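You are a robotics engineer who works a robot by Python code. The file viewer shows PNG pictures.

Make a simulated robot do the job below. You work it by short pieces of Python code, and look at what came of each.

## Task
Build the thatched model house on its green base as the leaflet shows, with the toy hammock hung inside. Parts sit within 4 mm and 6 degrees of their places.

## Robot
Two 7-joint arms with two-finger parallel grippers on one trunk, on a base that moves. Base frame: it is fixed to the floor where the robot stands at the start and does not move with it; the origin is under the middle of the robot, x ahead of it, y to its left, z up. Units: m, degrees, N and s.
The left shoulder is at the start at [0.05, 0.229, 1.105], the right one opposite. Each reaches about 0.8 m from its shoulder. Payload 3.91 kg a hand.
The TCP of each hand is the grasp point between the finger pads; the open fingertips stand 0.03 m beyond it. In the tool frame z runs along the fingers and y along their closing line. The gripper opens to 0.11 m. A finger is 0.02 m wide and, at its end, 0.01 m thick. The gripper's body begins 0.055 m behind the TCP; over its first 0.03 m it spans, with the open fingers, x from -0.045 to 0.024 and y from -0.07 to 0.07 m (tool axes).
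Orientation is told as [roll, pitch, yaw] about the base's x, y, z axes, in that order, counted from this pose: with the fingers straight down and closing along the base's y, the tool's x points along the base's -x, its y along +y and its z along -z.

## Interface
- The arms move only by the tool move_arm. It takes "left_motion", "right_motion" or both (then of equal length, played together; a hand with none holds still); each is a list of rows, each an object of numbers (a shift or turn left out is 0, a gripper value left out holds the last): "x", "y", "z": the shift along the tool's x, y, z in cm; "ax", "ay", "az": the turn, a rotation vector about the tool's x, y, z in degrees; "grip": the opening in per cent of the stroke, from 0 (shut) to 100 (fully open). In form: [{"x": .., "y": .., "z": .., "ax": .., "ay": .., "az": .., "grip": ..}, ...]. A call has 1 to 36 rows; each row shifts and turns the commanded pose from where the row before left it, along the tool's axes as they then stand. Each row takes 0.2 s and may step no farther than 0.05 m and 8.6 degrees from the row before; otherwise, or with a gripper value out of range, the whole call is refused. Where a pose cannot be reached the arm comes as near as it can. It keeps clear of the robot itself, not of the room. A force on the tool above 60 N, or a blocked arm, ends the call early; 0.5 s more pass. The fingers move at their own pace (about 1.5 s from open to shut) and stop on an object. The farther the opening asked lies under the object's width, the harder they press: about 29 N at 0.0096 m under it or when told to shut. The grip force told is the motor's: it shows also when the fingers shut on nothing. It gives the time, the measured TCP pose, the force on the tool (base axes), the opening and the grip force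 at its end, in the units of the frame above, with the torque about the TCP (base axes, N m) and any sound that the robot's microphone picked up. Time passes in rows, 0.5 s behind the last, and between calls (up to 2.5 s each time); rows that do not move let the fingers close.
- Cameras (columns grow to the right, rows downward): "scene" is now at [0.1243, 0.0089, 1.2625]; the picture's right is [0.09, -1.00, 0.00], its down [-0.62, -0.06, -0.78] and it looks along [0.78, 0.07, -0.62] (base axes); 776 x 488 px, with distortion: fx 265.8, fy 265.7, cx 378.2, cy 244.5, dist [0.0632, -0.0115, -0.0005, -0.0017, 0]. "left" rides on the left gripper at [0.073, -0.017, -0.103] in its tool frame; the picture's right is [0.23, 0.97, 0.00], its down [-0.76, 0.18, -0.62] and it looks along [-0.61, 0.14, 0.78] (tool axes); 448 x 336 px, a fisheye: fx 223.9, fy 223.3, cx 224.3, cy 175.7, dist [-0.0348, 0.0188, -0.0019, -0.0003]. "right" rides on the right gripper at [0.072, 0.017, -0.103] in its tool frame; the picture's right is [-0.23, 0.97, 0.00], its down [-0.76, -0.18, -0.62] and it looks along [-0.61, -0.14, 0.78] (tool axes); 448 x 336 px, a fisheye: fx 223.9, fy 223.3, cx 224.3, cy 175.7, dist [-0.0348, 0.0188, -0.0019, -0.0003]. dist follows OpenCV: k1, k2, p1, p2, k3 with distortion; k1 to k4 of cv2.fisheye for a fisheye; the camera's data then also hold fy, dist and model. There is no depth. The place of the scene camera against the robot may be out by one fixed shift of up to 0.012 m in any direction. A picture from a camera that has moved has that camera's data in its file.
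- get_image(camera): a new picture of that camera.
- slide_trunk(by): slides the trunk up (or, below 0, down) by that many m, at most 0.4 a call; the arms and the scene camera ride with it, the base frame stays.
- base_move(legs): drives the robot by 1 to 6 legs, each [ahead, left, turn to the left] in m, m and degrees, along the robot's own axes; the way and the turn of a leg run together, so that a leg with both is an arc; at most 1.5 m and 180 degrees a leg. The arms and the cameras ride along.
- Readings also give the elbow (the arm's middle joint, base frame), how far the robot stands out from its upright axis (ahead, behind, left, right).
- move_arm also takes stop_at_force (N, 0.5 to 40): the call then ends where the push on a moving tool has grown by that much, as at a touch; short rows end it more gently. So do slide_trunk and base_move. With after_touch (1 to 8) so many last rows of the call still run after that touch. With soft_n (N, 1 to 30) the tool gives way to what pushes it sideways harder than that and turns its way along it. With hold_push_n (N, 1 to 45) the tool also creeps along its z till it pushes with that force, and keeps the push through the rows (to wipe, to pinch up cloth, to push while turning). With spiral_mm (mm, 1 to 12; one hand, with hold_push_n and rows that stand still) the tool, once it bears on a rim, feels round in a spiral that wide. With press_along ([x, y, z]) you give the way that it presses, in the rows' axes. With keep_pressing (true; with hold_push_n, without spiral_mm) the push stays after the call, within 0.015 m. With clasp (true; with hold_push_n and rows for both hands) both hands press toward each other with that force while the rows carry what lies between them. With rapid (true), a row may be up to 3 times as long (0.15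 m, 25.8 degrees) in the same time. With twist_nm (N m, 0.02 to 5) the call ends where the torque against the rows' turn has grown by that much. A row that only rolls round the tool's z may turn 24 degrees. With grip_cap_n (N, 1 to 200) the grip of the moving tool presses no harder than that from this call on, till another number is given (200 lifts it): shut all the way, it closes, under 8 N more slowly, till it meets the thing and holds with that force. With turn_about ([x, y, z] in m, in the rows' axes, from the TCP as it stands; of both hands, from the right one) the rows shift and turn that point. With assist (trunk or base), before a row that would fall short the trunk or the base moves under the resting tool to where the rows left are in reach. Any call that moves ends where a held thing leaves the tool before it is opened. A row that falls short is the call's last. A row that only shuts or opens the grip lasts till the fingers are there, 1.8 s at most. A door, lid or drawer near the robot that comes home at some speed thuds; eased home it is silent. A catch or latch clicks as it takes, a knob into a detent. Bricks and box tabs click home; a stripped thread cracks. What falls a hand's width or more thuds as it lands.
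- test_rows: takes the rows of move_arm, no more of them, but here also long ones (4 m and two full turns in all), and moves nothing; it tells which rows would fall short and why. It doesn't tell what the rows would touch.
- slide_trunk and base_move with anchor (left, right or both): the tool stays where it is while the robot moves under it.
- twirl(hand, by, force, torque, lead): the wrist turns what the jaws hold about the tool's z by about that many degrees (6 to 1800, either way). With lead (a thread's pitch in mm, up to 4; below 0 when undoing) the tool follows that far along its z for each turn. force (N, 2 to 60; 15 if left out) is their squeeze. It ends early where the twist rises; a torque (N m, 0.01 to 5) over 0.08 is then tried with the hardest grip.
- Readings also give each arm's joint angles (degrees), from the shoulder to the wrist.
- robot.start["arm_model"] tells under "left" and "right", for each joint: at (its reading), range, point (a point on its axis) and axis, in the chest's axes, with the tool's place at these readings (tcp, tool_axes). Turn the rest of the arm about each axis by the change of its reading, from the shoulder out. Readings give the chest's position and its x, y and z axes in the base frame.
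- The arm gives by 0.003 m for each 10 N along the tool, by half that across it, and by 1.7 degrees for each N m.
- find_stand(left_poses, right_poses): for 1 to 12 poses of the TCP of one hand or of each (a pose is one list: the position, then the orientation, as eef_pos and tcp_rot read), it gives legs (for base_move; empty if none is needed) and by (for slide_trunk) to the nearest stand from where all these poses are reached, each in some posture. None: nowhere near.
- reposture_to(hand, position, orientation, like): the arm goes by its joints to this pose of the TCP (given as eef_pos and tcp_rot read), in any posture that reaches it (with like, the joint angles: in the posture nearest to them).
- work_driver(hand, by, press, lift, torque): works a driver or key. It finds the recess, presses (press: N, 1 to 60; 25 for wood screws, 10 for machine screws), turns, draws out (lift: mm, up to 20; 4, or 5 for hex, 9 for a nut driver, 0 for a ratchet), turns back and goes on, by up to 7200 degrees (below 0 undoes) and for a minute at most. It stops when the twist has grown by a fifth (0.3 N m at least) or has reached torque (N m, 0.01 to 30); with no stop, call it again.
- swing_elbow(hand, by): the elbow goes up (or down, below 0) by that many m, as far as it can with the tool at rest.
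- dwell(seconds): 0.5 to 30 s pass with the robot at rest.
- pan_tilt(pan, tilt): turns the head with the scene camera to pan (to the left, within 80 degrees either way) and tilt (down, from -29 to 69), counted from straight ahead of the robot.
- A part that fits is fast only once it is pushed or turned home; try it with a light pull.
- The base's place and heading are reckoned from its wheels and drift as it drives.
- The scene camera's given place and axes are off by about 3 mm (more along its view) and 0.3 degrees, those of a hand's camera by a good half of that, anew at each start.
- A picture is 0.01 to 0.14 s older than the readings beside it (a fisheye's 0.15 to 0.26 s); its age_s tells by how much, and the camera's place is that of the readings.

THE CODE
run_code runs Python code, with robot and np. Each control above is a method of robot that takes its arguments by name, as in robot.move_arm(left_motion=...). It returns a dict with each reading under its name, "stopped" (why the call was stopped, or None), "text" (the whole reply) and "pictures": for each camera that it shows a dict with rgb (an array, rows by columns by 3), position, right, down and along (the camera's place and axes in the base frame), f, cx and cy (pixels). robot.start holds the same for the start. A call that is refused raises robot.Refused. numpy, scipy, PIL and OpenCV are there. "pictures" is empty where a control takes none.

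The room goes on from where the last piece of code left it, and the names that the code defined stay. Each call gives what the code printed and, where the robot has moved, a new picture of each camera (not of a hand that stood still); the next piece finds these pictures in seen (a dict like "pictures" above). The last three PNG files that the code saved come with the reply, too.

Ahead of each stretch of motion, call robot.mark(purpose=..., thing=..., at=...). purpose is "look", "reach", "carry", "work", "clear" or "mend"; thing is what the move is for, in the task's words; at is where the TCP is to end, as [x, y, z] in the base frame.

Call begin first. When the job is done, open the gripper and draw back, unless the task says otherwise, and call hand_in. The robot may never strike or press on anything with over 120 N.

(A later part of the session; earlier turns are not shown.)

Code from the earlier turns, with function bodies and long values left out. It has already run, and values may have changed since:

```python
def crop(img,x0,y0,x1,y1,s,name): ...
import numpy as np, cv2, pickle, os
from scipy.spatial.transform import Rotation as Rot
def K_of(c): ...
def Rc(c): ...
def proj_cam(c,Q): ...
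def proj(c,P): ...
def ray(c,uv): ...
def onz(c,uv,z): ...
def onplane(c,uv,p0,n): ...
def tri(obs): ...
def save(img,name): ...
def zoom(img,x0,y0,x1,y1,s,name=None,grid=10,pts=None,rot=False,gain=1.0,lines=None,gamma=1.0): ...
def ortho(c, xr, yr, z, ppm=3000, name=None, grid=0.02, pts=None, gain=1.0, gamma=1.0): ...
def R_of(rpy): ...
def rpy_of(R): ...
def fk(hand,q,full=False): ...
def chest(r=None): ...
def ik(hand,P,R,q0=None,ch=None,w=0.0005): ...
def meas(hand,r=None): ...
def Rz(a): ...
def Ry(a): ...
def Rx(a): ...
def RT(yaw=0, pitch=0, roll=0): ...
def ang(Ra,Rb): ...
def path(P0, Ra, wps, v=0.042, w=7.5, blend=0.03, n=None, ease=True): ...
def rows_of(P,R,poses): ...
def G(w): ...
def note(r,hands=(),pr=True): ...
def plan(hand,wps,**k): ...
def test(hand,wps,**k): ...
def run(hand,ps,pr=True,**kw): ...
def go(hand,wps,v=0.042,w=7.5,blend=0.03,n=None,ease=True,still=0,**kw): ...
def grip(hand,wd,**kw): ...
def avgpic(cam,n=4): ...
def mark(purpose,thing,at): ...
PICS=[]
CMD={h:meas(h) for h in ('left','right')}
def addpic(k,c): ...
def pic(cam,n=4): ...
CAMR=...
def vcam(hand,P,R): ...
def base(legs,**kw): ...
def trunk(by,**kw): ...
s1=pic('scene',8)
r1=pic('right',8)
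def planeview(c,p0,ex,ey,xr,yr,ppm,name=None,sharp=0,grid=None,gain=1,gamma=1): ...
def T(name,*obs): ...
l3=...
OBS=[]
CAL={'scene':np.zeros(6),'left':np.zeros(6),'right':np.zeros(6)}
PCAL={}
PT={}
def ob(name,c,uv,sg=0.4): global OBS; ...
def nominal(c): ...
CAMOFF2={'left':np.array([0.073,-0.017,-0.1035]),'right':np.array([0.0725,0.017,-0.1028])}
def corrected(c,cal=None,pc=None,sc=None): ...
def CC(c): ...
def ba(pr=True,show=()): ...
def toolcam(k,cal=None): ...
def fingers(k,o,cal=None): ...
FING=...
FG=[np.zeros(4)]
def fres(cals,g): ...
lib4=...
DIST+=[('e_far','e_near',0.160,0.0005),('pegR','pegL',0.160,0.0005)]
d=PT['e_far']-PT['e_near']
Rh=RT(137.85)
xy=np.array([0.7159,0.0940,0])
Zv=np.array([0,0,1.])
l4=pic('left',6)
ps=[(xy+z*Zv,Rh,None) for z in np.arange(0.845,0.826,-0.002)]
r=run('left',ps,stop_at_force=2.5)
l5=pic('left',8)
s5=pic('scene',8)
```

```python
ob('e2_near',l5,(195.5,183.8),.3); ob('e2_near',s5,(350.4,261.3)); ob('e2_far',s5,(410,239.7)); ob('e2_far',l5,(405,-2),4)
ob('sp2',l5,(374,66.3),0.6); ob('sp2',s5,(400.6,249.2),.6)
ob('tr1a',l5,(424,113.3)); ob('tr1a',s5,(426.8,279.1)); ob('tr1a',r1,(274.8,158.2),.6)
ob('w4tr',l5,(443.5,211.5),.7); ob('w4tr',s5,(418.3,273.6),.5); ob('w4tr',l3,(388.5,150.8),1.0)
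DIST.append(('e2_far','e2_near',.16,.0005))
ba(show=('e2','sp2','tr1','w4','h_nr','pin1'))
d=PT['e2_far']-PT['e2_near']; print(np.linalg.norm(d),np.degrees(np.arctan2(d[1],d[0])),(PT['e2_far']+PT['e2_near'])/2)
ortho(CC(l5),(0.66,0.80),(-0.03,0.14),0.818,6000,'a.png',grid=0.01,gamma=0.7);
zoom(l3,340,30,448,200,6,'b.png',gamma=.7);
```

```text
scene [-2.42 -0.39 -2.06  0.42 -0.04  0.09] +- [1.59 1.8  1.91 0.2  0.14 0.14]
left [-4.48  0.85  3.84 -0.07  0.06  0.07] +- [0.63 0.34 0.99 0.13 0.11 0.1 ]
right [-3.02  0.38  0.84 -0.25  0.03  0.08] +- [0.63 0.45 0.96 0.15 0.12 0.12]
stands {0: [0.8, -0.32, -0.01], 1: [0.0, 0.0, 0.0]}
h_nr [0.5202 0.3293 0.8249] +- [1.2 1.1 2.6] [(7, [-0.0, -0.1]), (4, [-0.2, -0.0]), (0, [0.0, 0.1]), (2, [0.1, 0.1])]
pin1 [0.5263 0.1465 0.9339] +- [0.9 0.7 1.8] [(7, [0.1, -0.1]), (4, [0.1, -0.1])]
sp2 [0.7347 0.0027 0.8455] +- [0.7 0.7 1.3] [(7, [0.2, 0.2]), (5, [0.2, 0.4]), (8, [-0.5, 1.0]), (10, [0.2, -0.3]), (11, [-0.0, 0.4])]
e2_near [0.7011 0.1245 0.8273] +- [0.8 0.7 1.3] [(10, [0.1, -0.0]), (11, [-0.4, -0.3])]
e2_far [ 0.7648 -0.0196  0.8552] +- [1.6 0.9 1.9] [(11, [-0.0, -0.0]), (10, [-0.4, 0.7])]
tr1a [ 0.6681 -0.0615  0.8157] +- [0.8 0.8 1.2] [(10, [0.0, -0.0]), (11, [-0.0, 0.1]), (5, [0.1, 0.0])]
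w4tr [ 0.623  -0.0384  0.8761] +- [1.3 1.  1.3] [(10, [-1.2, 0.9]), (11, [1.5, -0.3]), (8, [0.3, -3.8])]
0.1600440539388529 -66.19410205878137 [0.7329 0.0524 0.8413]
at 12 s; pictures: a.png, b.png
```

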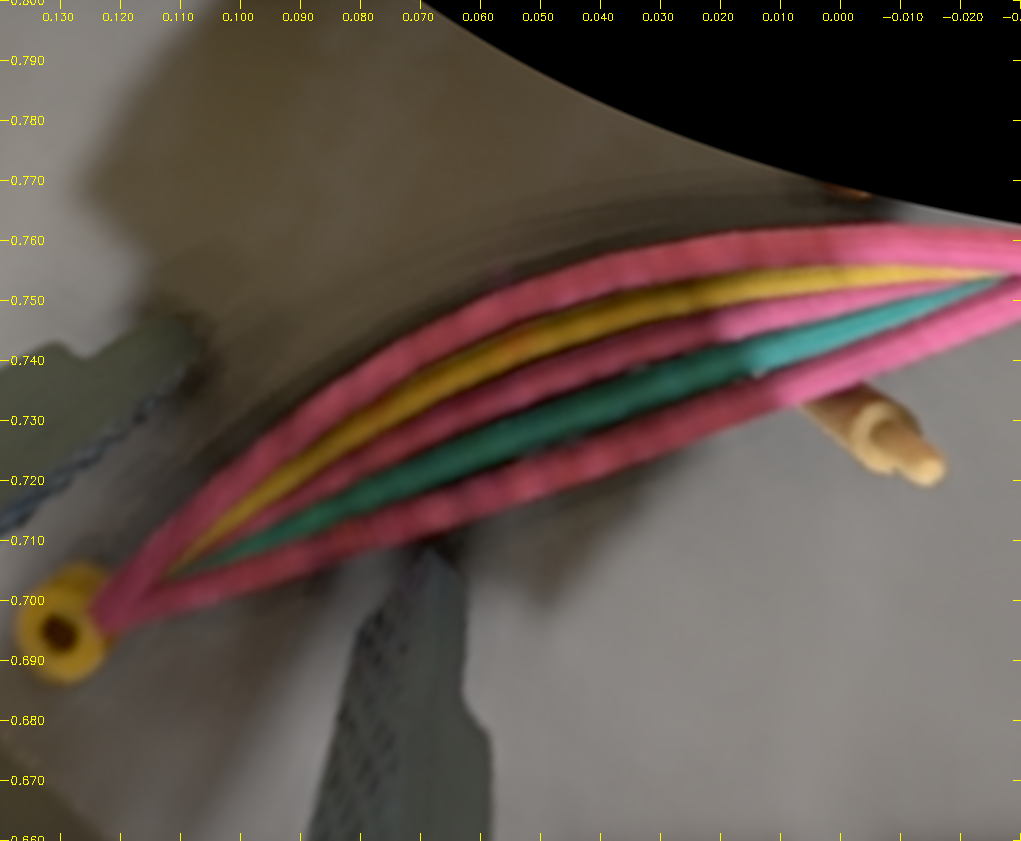

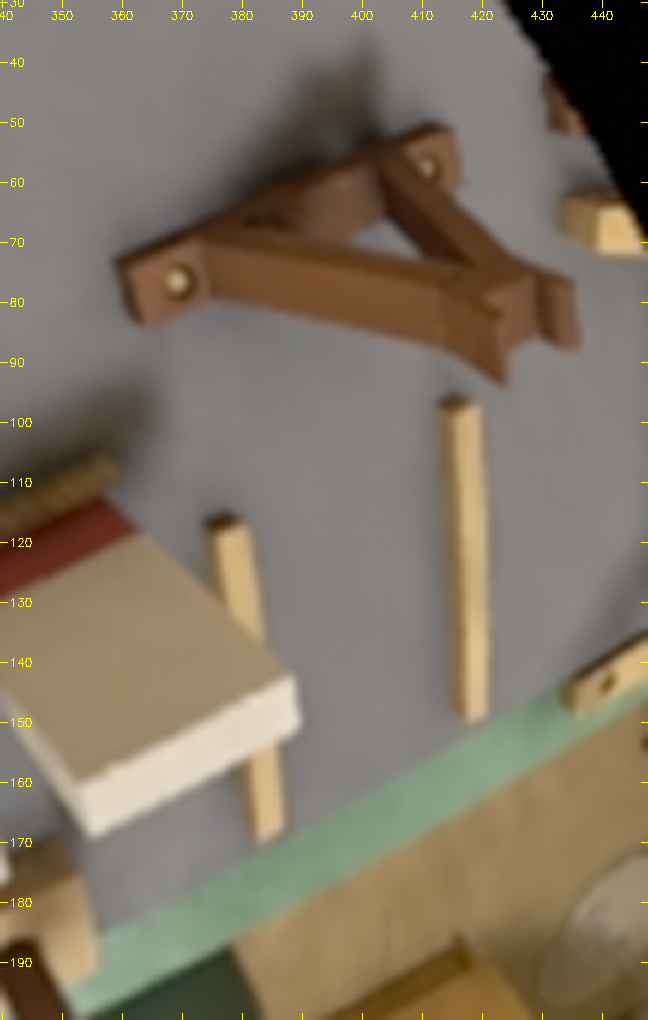

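```python
OBS[:]=[o for o in OBS if o[0]!='w4tr']
ob('tr1a',l3,(369.2,76.4),.3); ob('tr1b',l3,(411,57.5),.3); ob('tr1b',s1,(456.3,279.8),.5); ob('tr1b',r1,(246.5,164.6),.6)
ba(pr=False)
u=PT['e2_far']-PT['e2_near']; u/=np.linalg.norm(u); mid=(PT['e2_far']+PT['e2_near'])/2
def frame_x(xdir,zhint=(0,0,-1)):
    x=np.array(xdir,float); x/=np.linalg.norm(x); y=np.cross(zhint,x); y/=np.linalg.norm(y); return np.stack([x,y,np.cross(x,y)],1)
Rg=frame_x(u); Pg=mid+0.007*u+0.0015*Rg[:,2]
print(Pg,rpy_of(Rg),'lowest corner',min((Pg+Rg@[sx*.01,0,.03])[2] for sx in(-1,1)))
P0,Ra=CMD['left']
wps=[(P0+[0.001,-0.002,0.008],Ra,G(0.064)),(Pg+[0,0,0.008],Rg,G(0.060)),(Pg,Rg,G(0.060))]
t=test('left',wps,v=0.015,w=4,blend=.006)
if 'every row' in t['text']:
    mark('mend','toy hammock',Pg)
    go('left',wps,v=0.015,w=4,blend=.006)
    l6=pic('left',6); s6=pic('scene',6)
    zoom(l6,100,0,348,230,5,'a.png',gamma=.7)
```

```text
[0.7363 0.0458 0.8411] [  0.      10.1647 113.9802] lowest corner 0.809804650223384
10 rows: every row is in reach
t=14.1 left pos [0.7379 0.0447 0.8408] rot [-0.2, 10.1, 114.2] d(mm) [ 1.6 -1.1 -0.3] da 0.3 F [0.8, 0.0, -0.1] T [-0.02, 0.0, 0.0] open 0.0599 gf 0.0 q [82.8, 0.1, -91.7, 30.6, -86.3, 74.7, -36.4] pic 10
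  | left joints allow a turn about the tool's z of: [130.0, -210.0]
at 14 s; pictures: scene, left, a.png
```

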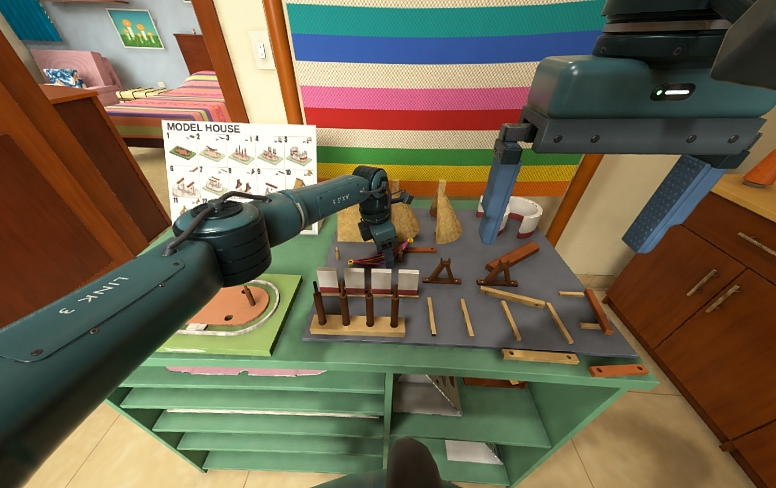

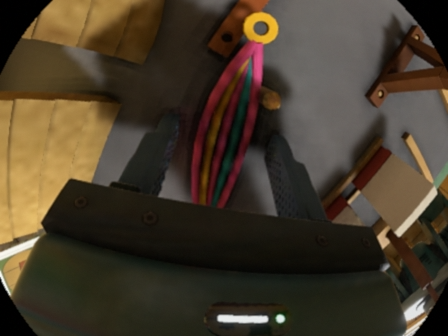

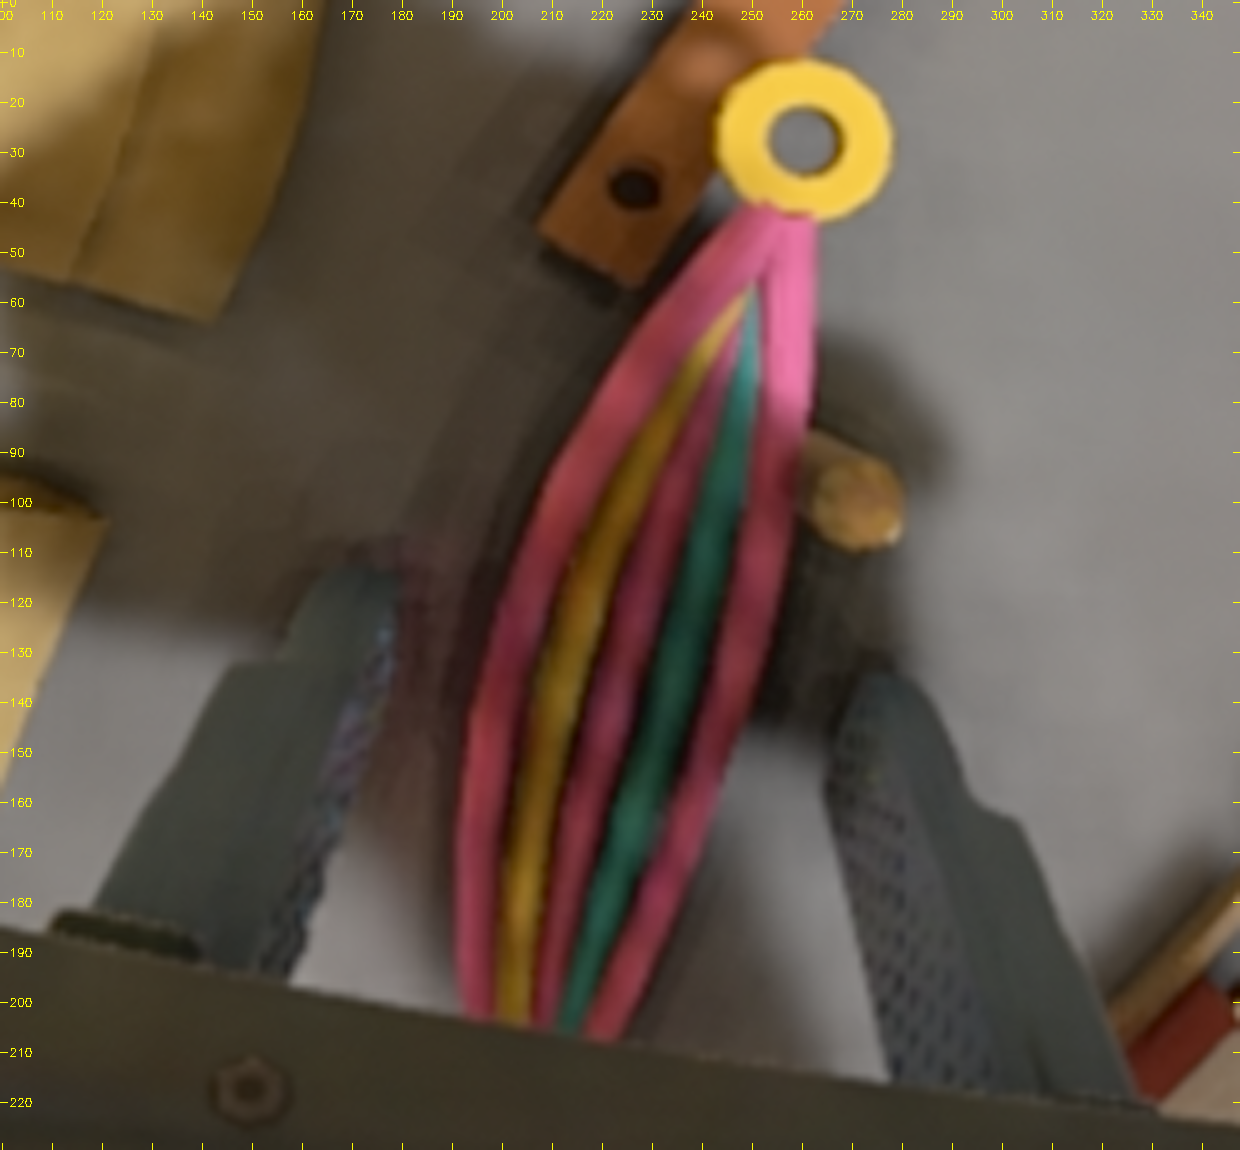

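```python
ob('e2_far',l6,(260.5,27.7),.25); ob('tb2a',l6,(226.6,37.2),.25)
ba(show=('e2','tb2a','tr1'))
def tool_pose(c):
    # tool pose that belongs to a corrected picture
    d=CC(c); t=toolcam(c['cam']); R=Rc(d)@Rc(t).T; return d['position']-R@t['position'],R
Pt,Rt=tool_pose(l6)
print('in tool',Rt.T@(PT['e2_far']-Pt),Rt.T@(PT['e2_near']-Pt), Pt, CMD['left'][0])
mark('reach','toy hammock',Pg)
r=grip('left',0,grip_cap_n=12)
l7=pic('left',6); s7=pic('scene',6)
zoom(l7,100,0,348,230,5,'a.png',gamma=.7);
```

```text
scene [-2.84  0.08 -2.39  0.53  0.01  0.06] +- [1.59 1.79 1.91 0.2  0.14 0.14]
left [-4.02  0.86  3.75 -0.19  0.03  0.04] +- [0.65 0.34 0.98 0.14 0.1  0.1 ]
right [-2.66  0.42  0.7  -0.33  0.05  0.08] +- [0.64 0.43 0.95 0.15 0.11 0.12]
stands {0: [0.75, -0.57, 0.01], 1: [0.0, 0.0, 0.0]}
tb2a [ 0.7759 -0.0119  0.818 ] +- [0.5 0.5 1.9] [(7, [0.0, 0.1]), (5, [0.1, -0.0]), (12, [0.0, -0.0])]
e2_near [0.7016 0.1241 0.8275] +- [0.6 0.5 1.2] [(10, [0.0, -0.0]), (11, [-0.1, -0.2])]
e2_far [ 0.7664 -0.0196  0.8551] +- [0.5 0.6 1.8] [(11, [-0.0, -0.1]), (10, [-1.9, -1.4]), (12, [0.0, 0.0])]
tr1a [ 0.6691 -0.0616  0.816 ] +- [0.7 0.7 1.2] [(10, [0.1, -0.2]), (11, [0.1, -0.0]), (5, [0.0, 0.2]), (8, [-0.1, 0.2])]
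tr1b [ 0.673  -0.1304  0.8163] +- [0.8 1.  1.4] [(8, [-0.1, 0.0]), (3, [0.6, -0.1]), (5, [0.3, 0.3])]
in tool [ 0.0725 -0.0014 -0.0013] [-0.0876 -0.0007 -0.0019] [0.7362 0.0448 0.841 ] [0.7363 0.0458 0.8411]
t=15.7 left pos [0.7379 0.0446 0.8407] rot [-0.2, 10.1, 114.2] d(mm) [ 1.6 -1.2 -0.4] da 0.3 F [-0.5, -0.3, -0.2] T [-0.02, -0.01, -0.01] open 0.0351 gf 11.2 q [82.7, 0.1, -91.7, 30.6, -86.3, 74.7, -36.4] pic 12
  | left joints allow a turn about the tool's z of: [130.0, -210.0]
at 16 s; pictures: scene, left, a.png
```

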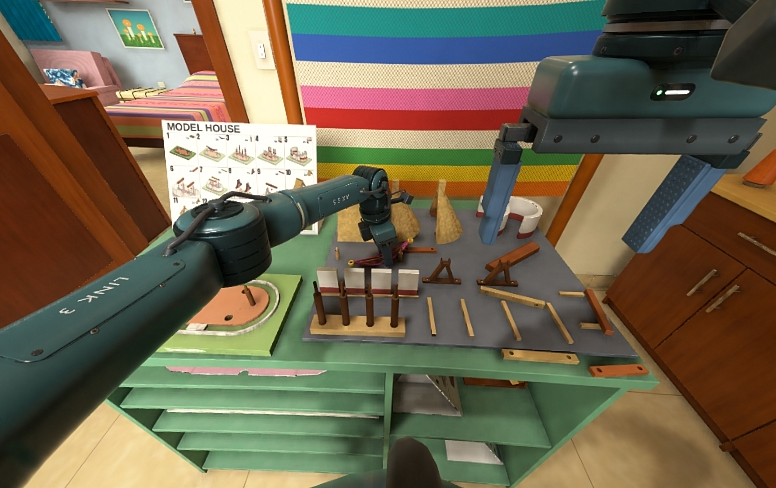

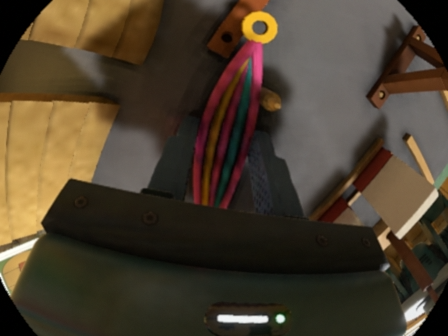

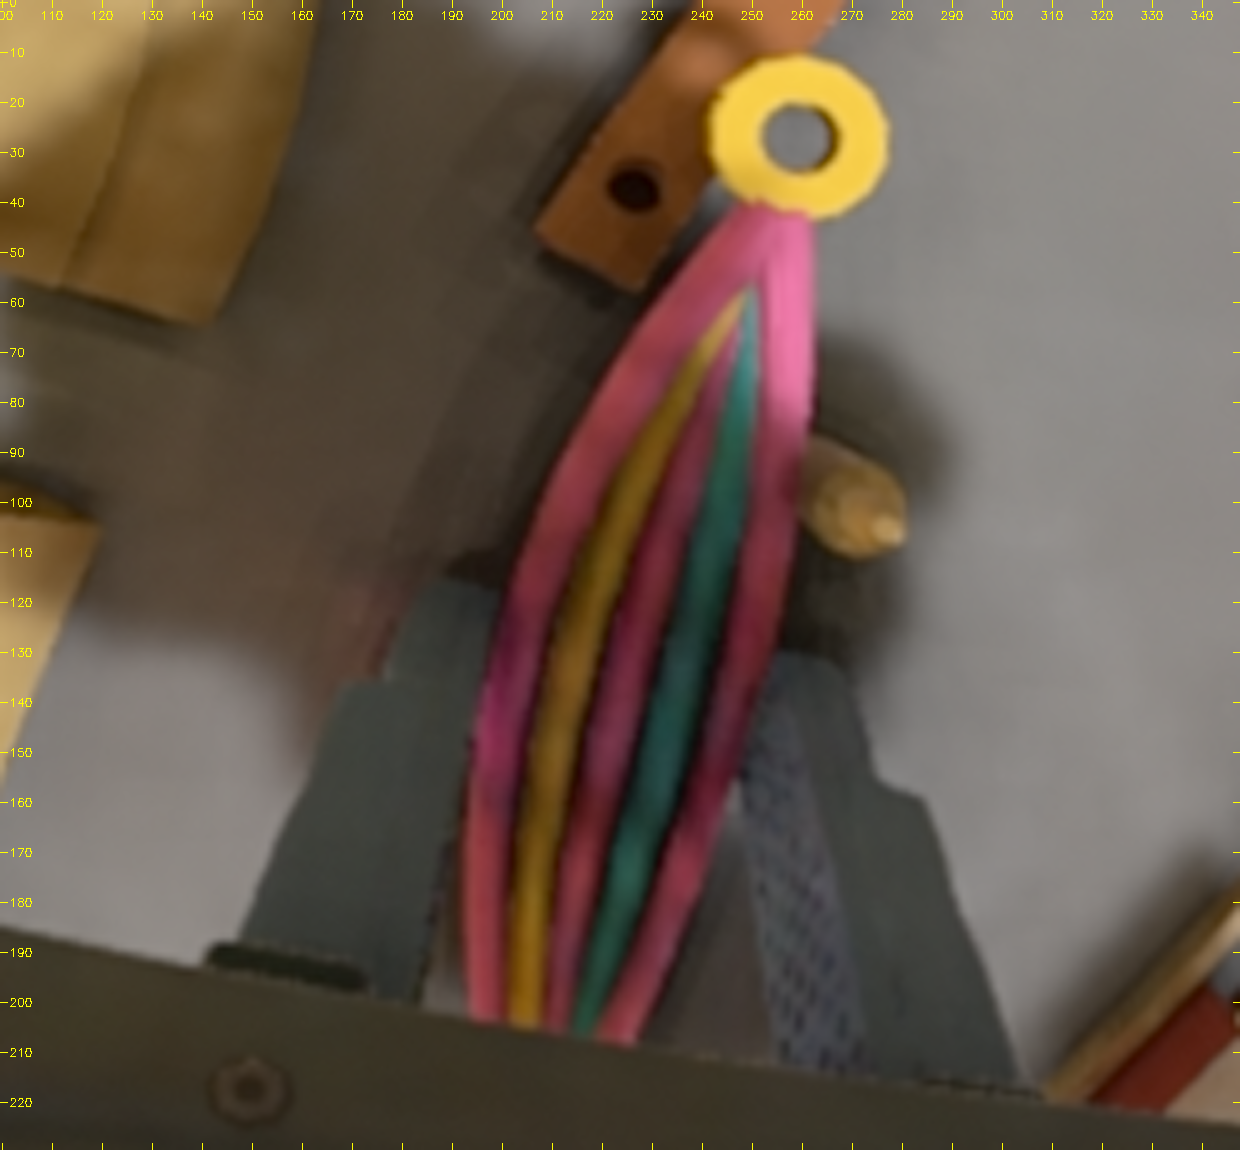

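```python
Rp=RT(93.0)
P0,Ra=CMD['left']
wps=[(P0+[-0.004,0.004,0.06],Ra),((0.69,0.18,0.965),RT(103,-4)),((0.63,0.35,0.975),Rp)]
t=test('left',wps,blend=.05)
if 'every row' in t['text']:
    mark('carry','toy hammock',(0.554,0.371,0.868))
    go('left',wps,blend=.05)
    l8=pic('left',6); s8=pic('scene',6)
    zoom(l8,150,0,448,230,4.5,'a.png',gamma=.8,pts=proj(CC(l8),[PT[k] for k in('pegR','pegL','h_nr','h_nl','h_fl','h_fr')]))
```

```text
11 rows: every row is in reach
t=18.4 left pos [0.6275 0.3479 0.9762] rot [-0.4, -0.2, 93.0] d(mm) [-2.5 -2.1  1.2] da 0.4 F [-0.4, -1.0, 0.3] T [0.01, -0.05, -0.01] open 0.035 gf 10.7 q [97.4, 52.5, -90.3, 79.0, -87.0, 96.2, -60.5] pic 14
  | left joints allow a turn about the tool's z of: [110.0, -230.0]
at 18 s; pictures: scene, left, a.png
```

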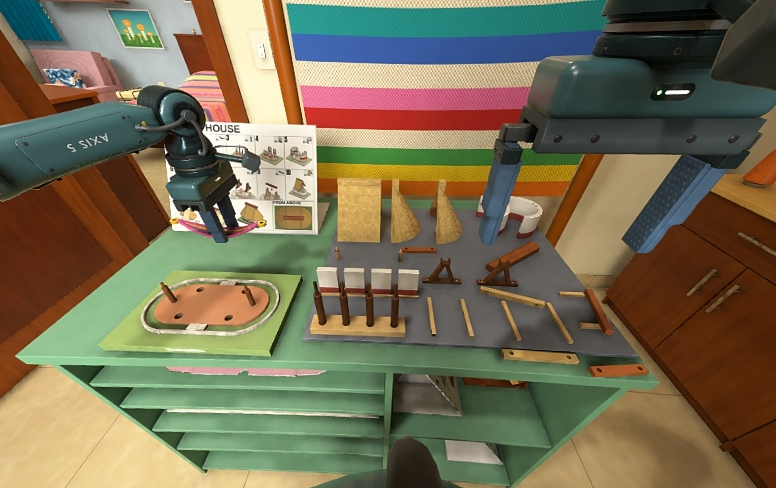

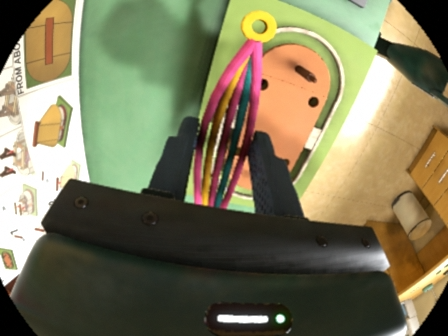

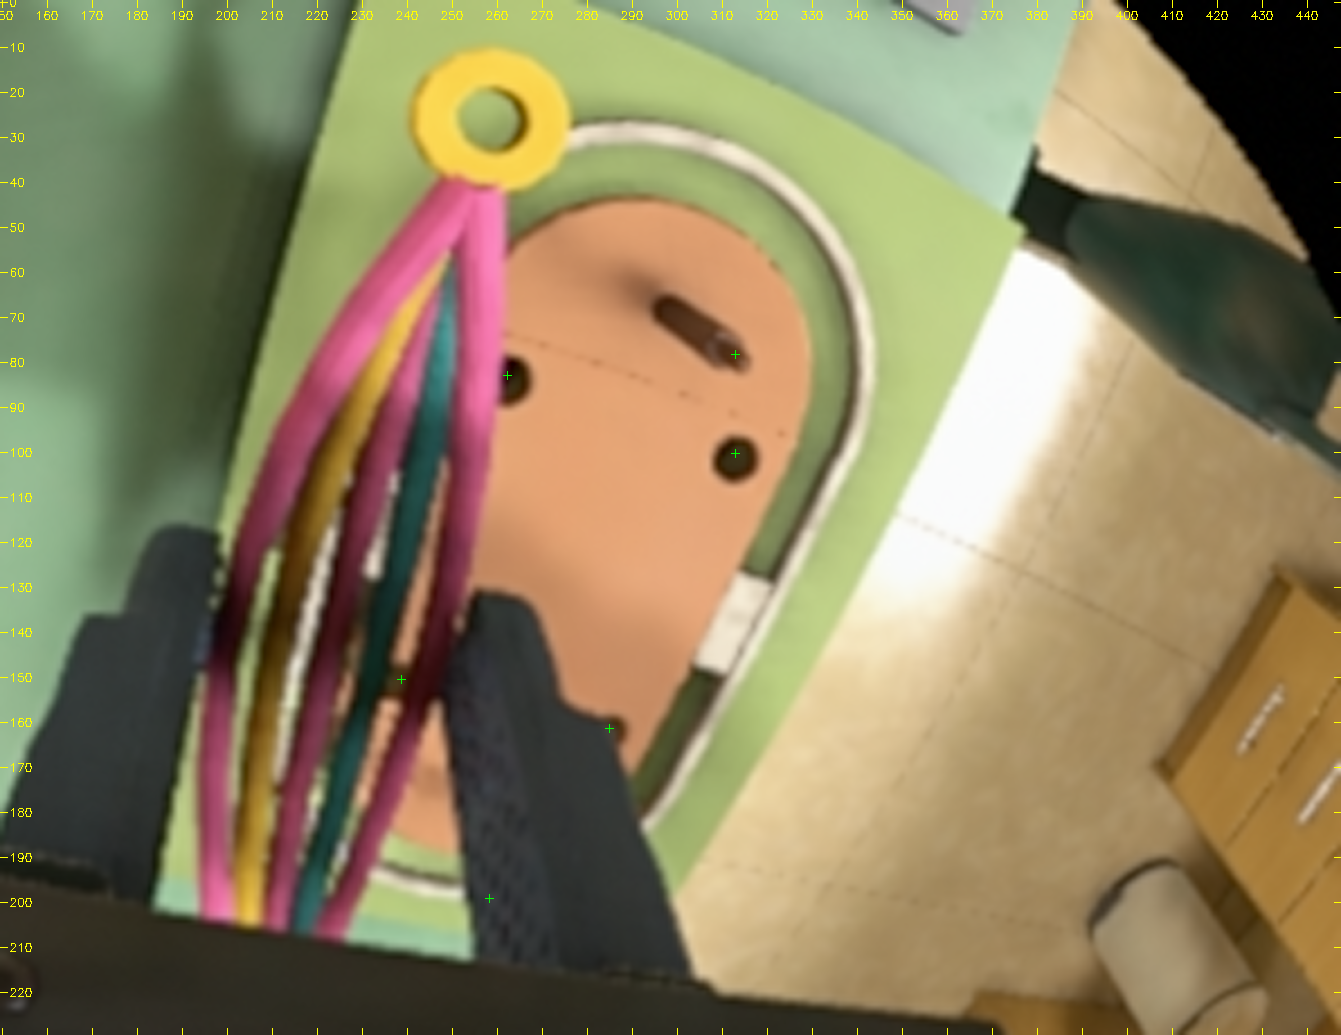

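```python
EXTRA=[]
lib4=lib4.replace("        return np.concatenate(e)","        for fn in EXTRA: e.append(np.ravel(fn(g)))\n        return np.concatenate(e)")
exec(lib4[lib4.index('def ob('):])
def base_con(g):
    H=[g(k) for k in('h_nr','h_nl','h_fl','h_fr')]; c=np.mean(H,0)
    a=(H[1]+H[2]-H[0]-H[3])/2; b=(H[2]+H[3]-H[0]-H[1])/2; an=a/np.linalg.norm(a)
    return np.r_[(H[0]+H[2]-H[1]-H[3])[:2]/0.05,an@b/0.05,(g('pegR')-c+80*an)[:2]/0.15,(g('pegL')-c-80*an)[:2]/0.15,(g('pegRf')-g('pegR'))[:2]/.3,(g('pegLf')-g('pegL'))[:2]/.3]
EXTRA.append(base_con)
def blob(c,uv,r,dark=True,ch=None,it=3,frac=0.5):
    im=c['rgb'].astype(float); im=im.mean(2) if ch is None else im@np.array(ch,float)
    uv=np.array(uv,float)
    for _ in range(it):
        x0,y0=int(uv[0]-r-2),int(uv[1]-r-2); x0=max(x0,0); y0=max(y0,0)
        sub=im[y0:int(uv[1]+r+3),x0:int(uv[0]+r+3)]; k=6
        S=cv2.resize(sub,None,fx=k,fy=k,interpolation=cv2.INTER_CUBIC)
        Y,X=np.mgrid[:S.shape[0],:S.shape[1]]; X=(X+.5)/k-.5+x0; Y=(Y+.5)/k-.5+y0
        d=np.hypot(X-uv[0],Y-uv[1]); S=S if dark else -S
        bg=np.median(S[(d>r*.85)&(d<r)]); fg=np.percentile(S[d<r*.55],70)
        m=(S<fg+(bg-fg)*frac)&(d<r); uv=np.array([X[m].mean(),Y[m].mean()])
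    return uv,np.sqrt(m.sum()/np.pi)/k
print(blob(l8,(313,101.3),8),[blob(s8,u,7) for u in [(228.5,317.5),(178.3,315.7),(200,289.2)]])
a=zoom(l8,290,55,330,110,12,gamma=.7); b=zoom(s8,165,200,255,255,12,gamma=.8)
save(np.hstack([a,b]),'a.png')
print(l8['position'],l8['meas'][0]+l8['meas'][1]@CAMOFF2['left'],l8['cmd'][0]+l8['cmd'][1]@CAMOFF2['left'])
for c in PICS:
    if c['cam']=='left': print(c['id'],((c['position']-c['meas'][0]-Rc(c)@CAMR['left'].T@CAMOFF2['left'])*1000).round(1),((c['position']-c['cmd'][0]-c['cmd'][1]@CAMOFF2['left'])*1000).round(1),PCAL.get(c['id'],np.zeros(6)).round(2))
```

```text
(array([313.0138, 101.6103]), np.float64(5.177718220384485)) [(array([228.0463, 317.777 ]), np.float64(3.736499068067912)), (array([177.9379, 315.4749]), np.float64(3.7659625353612394)), (array([202.8518, 292.3194]), np.float64(5.738239219260258))]
[0.6481 0.2758 1.0802] [0.6476 0.2755 1.0796] [0.6508 0.278  1.0785]
2 [0.9 0.3 1.8] [0.9 0.2 1.8] [ 0.04  0.25  0.12  0.02 -0.01  0.01]
4 [0.4 0.1 0.3] [0.5 0.1 0.4] [ 0.13 -0.19 -0.1  -0.01  0.    0.  ]
6 [-1.1 -0.6 -0.3] [-0.8 -0.   1.1] [0. 0. 0. 0. 0. 0.]
8 [-0.3 -0.2  0.9] [-0.2 -0.5 -0.6] [-0.33  0.27 -0.16  0.01  0.01 -0.01]
9 [-0.8 -0.   0.9] [ 0.3  0.2 -1.8] [0. 0. 0. 0. 0. 0.]
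10 [-1.6 -0.4  0.1] [-1.8 -0.5  0.1] [ 0.18 -0.31 -0.08 -0.   -0.    0.01]
12 [-2.8  0.1  0.4] [-1.1 -0.9  0. ] [-0.07 -0.02  0.01 -0.    0.   -0.  ]
14 [-2.8  0.2  0.4] [-1.1 -1.  -0.1] [0. 0. 0. 0. 0. 0.]
16 [0.5 0.3 0.6] [-2.7 -2.2  1.7] [0. 0. 0. 0. 0. 0.]
at 18 s; pictures: a.png
```

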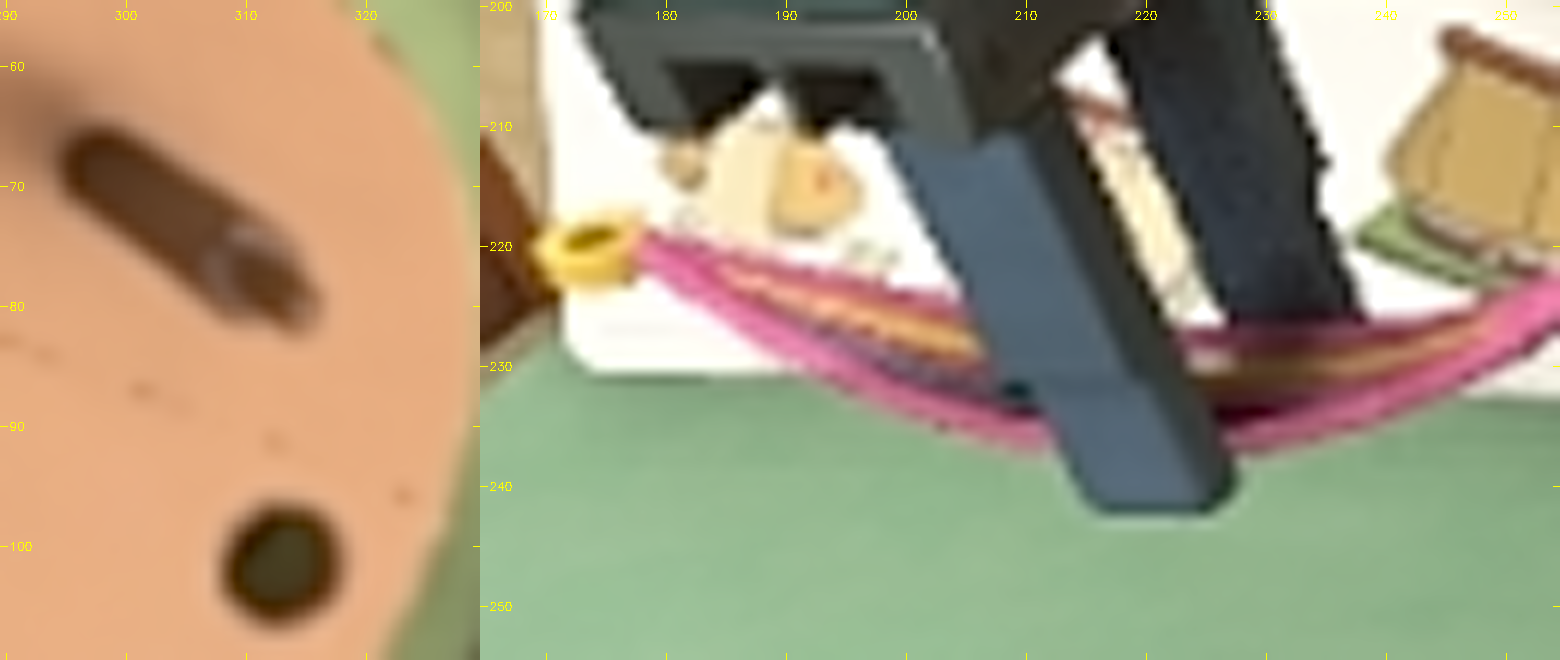

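```python
ob('h_nr',l8,(313.0,101.6),.25); ob('pegR',l8,(313.6,79.8),.4); ob('pegRf',l8,(298,68.5),.5); ob('h_fr',l8,(261.9,84),.5)
ba(show=('h_','peg'))
def sample(c,P,cam=None):
    uv=proj(cam or CC(c),P).astype(np.float32)
    return cv2.remap(c['rgb'].astype(np.float32),uv[:,0][None],uv[:,1][None],cv2.INTER_CUBIC)[0]
tc=toolcam('left')
def strands(c):
    out=[]
    for x in np.r_[np.arange(-0.045,-0.02,0.004),np.arange(0.012,0.05,0.004)]:
        z=0.001+0.018*(1-((x+0.0072)/0.074)**2)
        ys=np.arange(-0.024,0.024,0.0001); C=sample(c,np.c_[np.full(len(ys),x),ys,np.full(len(ys),z)],tc)
        pk=(C[:,0]-C[:,1])/(C.sum(1)+1); w=np.clip(pk-0.16,0,None)
        i=np.where(w>0)[0]
        if len(i): out.append((x,ys[i[0]],ys[i[-1]]))
    return np.array(out)
for c in (l6,l7,l8):
    o=strands(c); m=(o[:,1]+o[:,2])/2; k=np.polyfit(o[:,0],m,1); print((m*1000).round(1),((o[:,2]-o[:,1])*1000).round(0),'yaw',np.degrees(k[0]),'y at rings',np.polyval(k,[0.0728,-0.0872])*1000)
print(onz(tc,[(260.5,27.7),(259.4,26.8),(258.8,26.2)],-0.0013))
zoom(s8,160,205,275,245,12,'a.png',gamma=.8);
```

```text
scene [-3.79  0.26 -1.94  0.6   0.02  0.05] +- [1.54 1.73 1.8  0.2  0.14 0.13]
left [-3.69  0.72  3.32 -0.21  0.06  0.02] +- [0.63 0.31 0.94 0.13 0.09 0.1 ]
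right [-2.29  0.56  0.39 -0.39  0.03  0.09] +- [0.62 0.42 0.92 0.15 0.11 0.12]
stands {0: [0.88, 0.2, -0.05], 1: [0.0, 0.0, 0.0]}
h_nr [0.5205 0.3296 0.826 ] +- [0.5 0.5 1.4] [(7, [-0.1, -0.2]), (4, [-0.1, 0.1]), (0, [-0.1, 0.1]), (2, [0.2, 0.0]), (16, [-0.0, -0.2])]
h_nl [0.5177 0.4257 0.826 ] +- [0.7 0.6 1.4] [(7, [0.2, -0.3]), (4, [0.0, 0.2]), (0, [0.0, -0.1])]
h_fl [0.5859 0.4276 0.826 ] +- [0.6 0.6 1.4] [(7, [0.2, -0.2]), (4, [-0.2, 0.2]), (0, [-0.1, 0.1]), (2, [0.1, 0.2])]
h_fr [0.5886 0.3316 0.826 ] +- [0.5 0.5 1.4] [(7, [-0.1, -0.4]), (4, [-0.1, 0.2]), (0, [0.1, -0.0]), (2, [0.2, 0.1]), (16, [-0.1, -0.0])]
pegR [0.5555 0.2986 0.8782] +- [0.5 0.5 1.4] [(7, [-0.2, 0.2]), (4, [0.2, -0.3]), (16, [0.2, 0.1])]
pegL [0.551  0.4586 0.8782] +- [0.7 0.5 1.4] [(7, [-0.3, 0.2]), (4, [0.1, -0.1])]
pegRf [0.5556 0.2987 0.8262] +- [0.5 0.5 1.5] [(7, [0.1, 0.2]), (4, [-0.0, -0.2]), (16, [-0.1, 0.1])]
pegLf [0.5511 0.4587 0.8264] +- [0.7 0.6 1.5] [(7, [0.0, 0.5]), (4, [-0.2, -0.2])]
e2_far [ 0.7666 -0.0197  0.8557] +- [0.5 0.6 1.7] [(11, [-0.0, -0.1]), (10, [-1.5, -1.1]), (12, [0.0, 0.0])]
[-0.6 -0.8 -1.2 -1.3 -1.7 -2.2 -2.8 -4.3 -4.5 -3.3 -3.2 -2.   1.9  2.8  3.  -1.9 -1.7] [27. 29. 30. 32. 33. 34. 35. 39. 39. 36. 34. 30. 37. 36. 35. 23. 21.] yaw 0.6229873429644239 y at rings [-0.6261 -2.3658]
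[ 1.1  0.6  0.1 -0.3 -0.2 -0.4 -0.5 -1.4 -1.3 -3.2 -1.7 -1.6  1.9  2.1  2.6 -1.6 -1.7] [28. 30. 32. 33. 34. 35. 34. 33. 34. 37. 32. 31. 36. 35. 33. 24. 21.] yaw -0.3831026954606777 y at rings [-0.7626  0.3073]
[ 0.6  0.5  0.4  0.4  0.1  3.7  3.  -0.1  3.8  4.   4.2  4.5  4.6  5.1  5.5  5.5  5. ] [24. 26. 27. 28. 29. 38. 37. 32. 40. 40. 39. 39. 38. 38. 37. 35. 32.] yaw 3.0226061086710896 y at rings [ 6.644  -1.7967]
[[ 0.0728 -0.0014 -0.0013]
 [ 0.0731 -0.002  -0.0013]
 [ 0.0733 -0.0023 -0.0013]]
at 18 s; pictures: a.png
```

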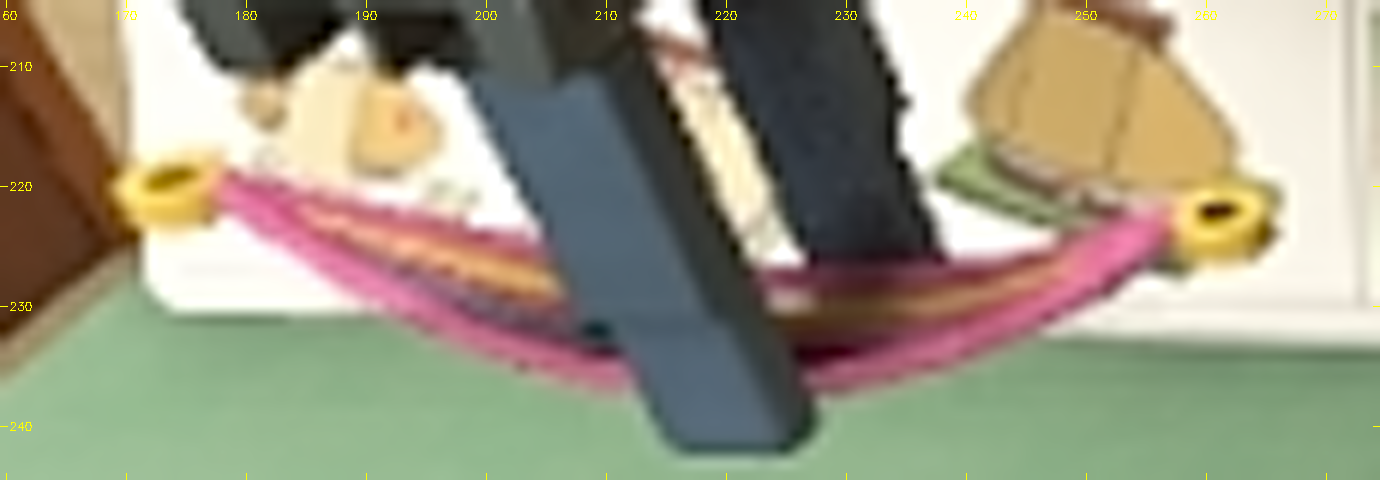

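```python
Pt,Rt=tool_pose(l8)
EA=np.array([0.0733,-0.0023,-0.0013]); EB=np.array([-0.0867,0.0016,-0.0019])
print(proj(CC(s8),[Pt+Rt@EA,Pt+Rt@EB]),'seen',(261,222),(173.8,219.4))
Pt6,Rt6=tool_pose(l6); print(proj(CC(s6),[PT['e2_far'],PT['e2_near']]))
def place2(a,b,A,B,zt=np.array([0,0,1.]),zw=np.array([0,0,-1.])):
    # tool pose that puts the tool-frame points a,b on the world points A,B
    def F(p,q,z):
        x=(q-p)/np.linalg.norm(q-p); y=np.cross(z,x); y/=np.linalg.norm(y); return np.stack([x,y,np.cross(x,y)],1)
    R=F(A,B,zw)@F(a,b,zt).T; return (A+B)/2-R@(a+b)/2,R
Pf,Rf=place2(EA,EB,PT['pegR'],PT['pegL']); print(Pf,rpy_of(Rf))
off=Pt-CMD['left'][0]; print('off',off, np.degrees(Rot.from_matrix(Rt@CMD['left'][1].T).as_rotvec()))
wps=[(Pf+[0.01,0,0.06],Rf),(Pf+[0,0,0.016],Rf)]
go('left',wps,v=0.03,blend=.03,still=1)
l9=pic('left',6); s9=pic('scene',6)
print('off',tool_pose(l9)[0]-CMD['left'][0])
zoom(l9,170,0,330,230,5,'a.png',gamma=.8,pts=proj(CC(l9),[PT[k] for k in('pegR','pegL','h_nr','h_nl','h_fl','h_fr')]))
zoom(s9,135,250,290,335,9,'b.png',gamma=.8,pts=proj(CC(s9),[PT['pegR'],PT['pegL']]));
```

```text
[[261.5226 221.3671]
 [175.0226 219.5301]] seen (261, 222) (173.8, 219.4)
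[[410.0449 239.6356]
 [350.3963 261.1397]]
[0.5529 0.3719 0.8766] [-0.0052  0.2146 90.246 ]
off [-0.0021 -0.0023  0.0014] [ 0.1702 -0.332  -0.1054]
t=20.1 left pos [0.5528 0.3695 0.8916] rot [-0.2, 0.0, 90.2] d(mm) [-0.1 -2.4 -1. ] da 0.3 F [-0.3, 0.1, -0.1] T [0.01, 0.0, 0.0] open 0.035 gf 10.8 q [91.2, 67.6, -95.4, 98.9, -90.3, 85.5, -58.5] pic 16
  | left joints allow a turn about the tool's z of: [110.0, -230.0]
off [-0.0004 -0.0012 -0.0001]
at 20 s; pictures: scene, left, a.png, b.png
```

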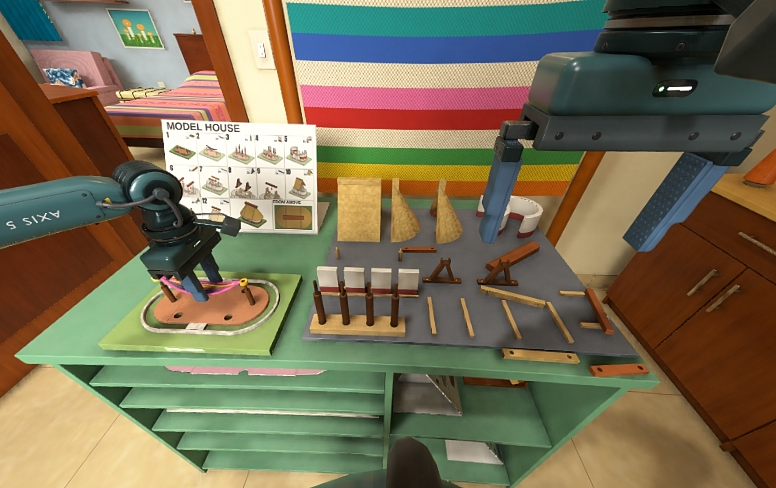

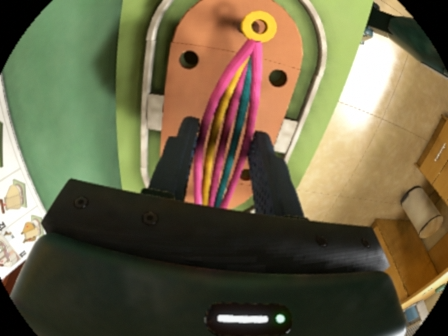

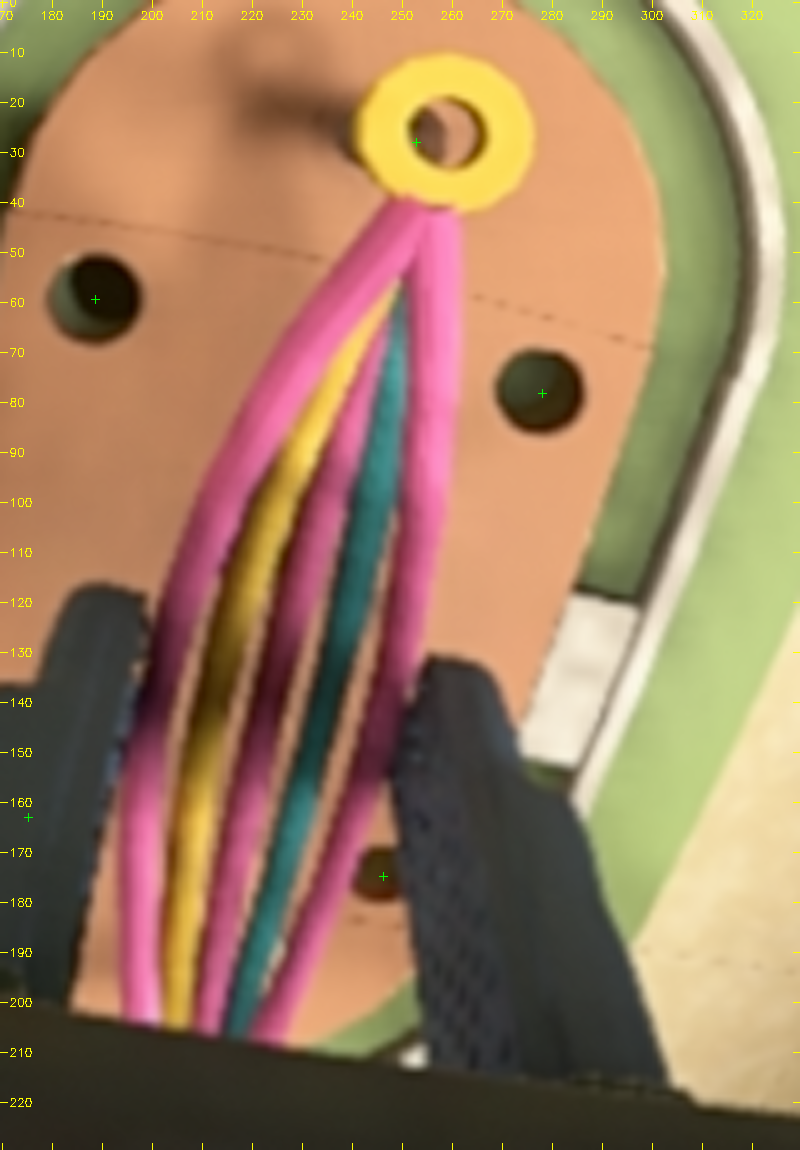

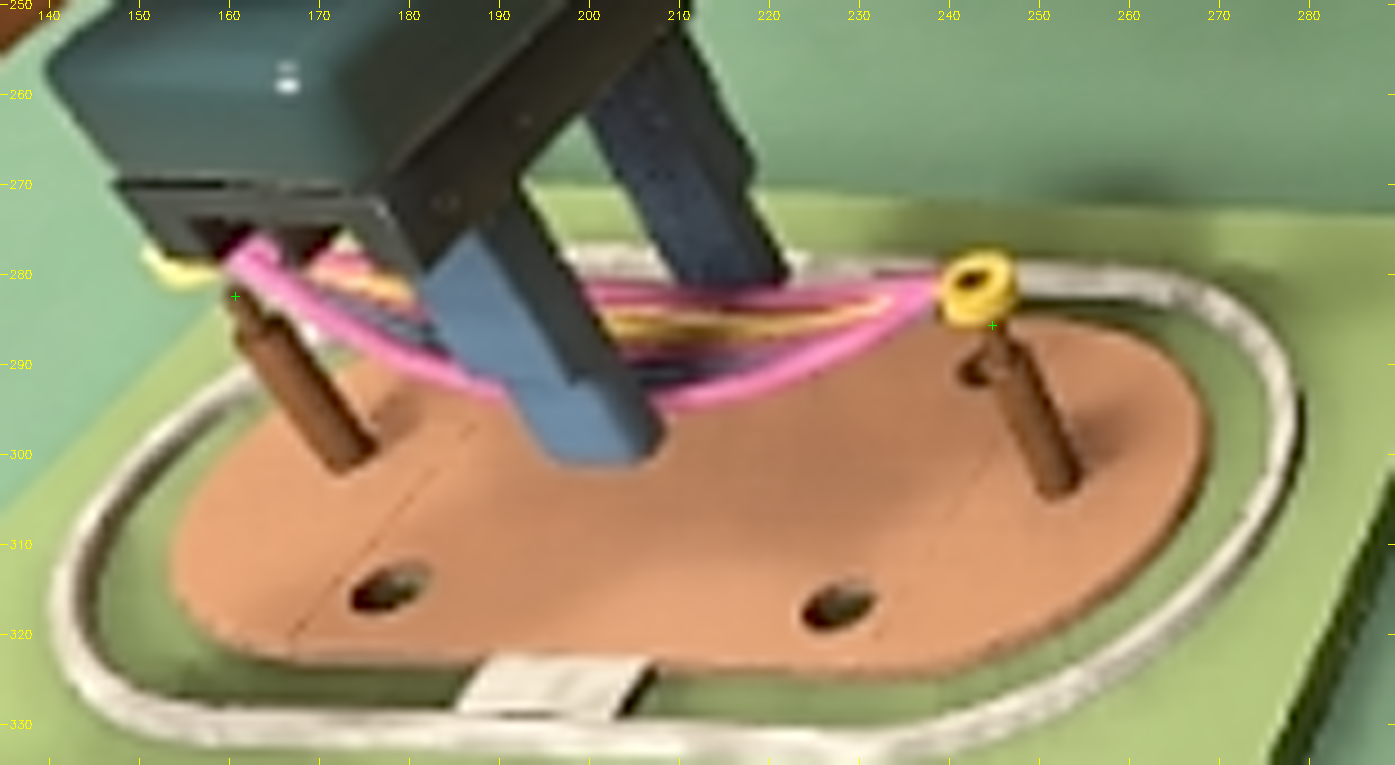

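```python
print(blob(l9,(277.6,77.8),13),blob(l9,(188.5,59.3),13,ch=(1,-0.5,-0.5)))
ob('h_nr',l9,blob(l9,(277.6,77.8),13,ch=(1,-.3,-.3))[0],.2); ob('h_fr',l9,blob(l9,(188.5,59.3),13,ch=(1,-0.7,-0.3))[0],.25); ob('h_nl',l9,(245.8,174.3),.4)
ba(show=('h_','pegR','pegL'))
def correct(hand,c,Pf,Rf):
    # commanded pose that brings the true tool pose, as seen in picture c, to Pf,Rf
    Pt,Rt=tool_pose(c); Pc,Rc_=c['cmd']; dR=Rf@Rt.T
    print('move by',((Pf-Pt)*1000).round(1),'turn',np.degrees(Rot.from_matrix(dR).as_rotvec()).round(2))
    return Pc+(Pf-Pt),dR@Rc_
Pf,Rf=place2(EA,EB,PT['pegR'],PT['pegL'])
Pc,Rcm=correct('left',l9,Pf,Rf)
```

```text
(array([277.6185,  77.9068]), np.float64(8.939927698587953)) (array([188.5599,  59.2937]), np.float64(9.026543575575733))
scene [-3.62  0.34 -2.05  0.58  0.03  0.03] +- [1.5  1.7  1.77 0.2  0.13 0.11]
left [-3.73  0.79  3.35 -0.2   0.05  0.01] +- [0.58 0.29 0.93 0.12 0.09 0.09]
right [-2.33  0.55  0.43 -0.39  0.03  0.09] +- [0.6  0.42 0.91 0.15 0.11 0.11]
stands {0: [0.89, 0.11, -0.04], 1: [0.0, 0.0, 0.0]}
h_nr [0.5206 0.3296 0.8256] +- [0.4 0.4 1.2] [(7, [-0.1, -0.2]), (4, [-0.1, 0.2]), (0, [-0.1, 0.1]), (2, [0.2, 0.0]), (16, [-0.1, -0.3]), (18, [-0.0, 0.0])]
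h_nl [0.5179 0.4257 0.8256] +- [0.5 0.6 1.2] [(7, [0.2, -0.3]), (4, [-0.0, 0.2]), (0, [0.1, -0.1]), (18, [0.2, 0.1])]
h_fl [0.5859 0.4276 0.8256] +- [0.4 0.6 1.2] [(7, [0.2, -0.2]), (4, [-0.2, 0.1]), (0, [-0.1, 0.1]), (2, [0.1, 0.2])]
h_fr [0.5887 0.3316 0.8256] +- [0.4 0.4 1.2] [(7, [-0.1, -0.4]), (4, [-0.0, 0.2]), (0, [0.1, 0.0]), (2, [0.2, 0.1]), (16, [-0.0, -0.0]), (18, [-0.0, -0.0])]
pegR [0.5556 0.2986 0.8779] +- [0.4 0.5 1.3] [(7, [-0.2, 0.2]), (4, [0.2, -0.3]), (16, [0.2, 0.1])]
pegL [0.5511 0.4586 0.8779] +- [0.5 0.5 1.3] [(7, [-0.3, 0.2]), (4, [0.1, -0.1])]
pegRf [0.5557 0.2987 0.8258] +- [0.4 0.5 1.3] [(7, [0.1, 0.2]), (4, [-0.0, -0.2]), (16, [-0.1, 0.1])]
pegLf [0.5512 0.4587 0.826 ] +- [0.6 0.6 1.3] [(7, [0.0, 0.5]), (4, [-0.3, -0.2])]
e2_far [ 0.7666 -0.0197  0.8556] +- [0.5 0.6 1.7] [(11, [0.0, -0.1]), (10, [-1.6, -1.1]), (12, [0.0, 0.0])]
move by [  0.6   1.1 -16.3] turn [-0.24  0.14  0.01]
at 20 s; pictures: none, as the robot has not moved
```

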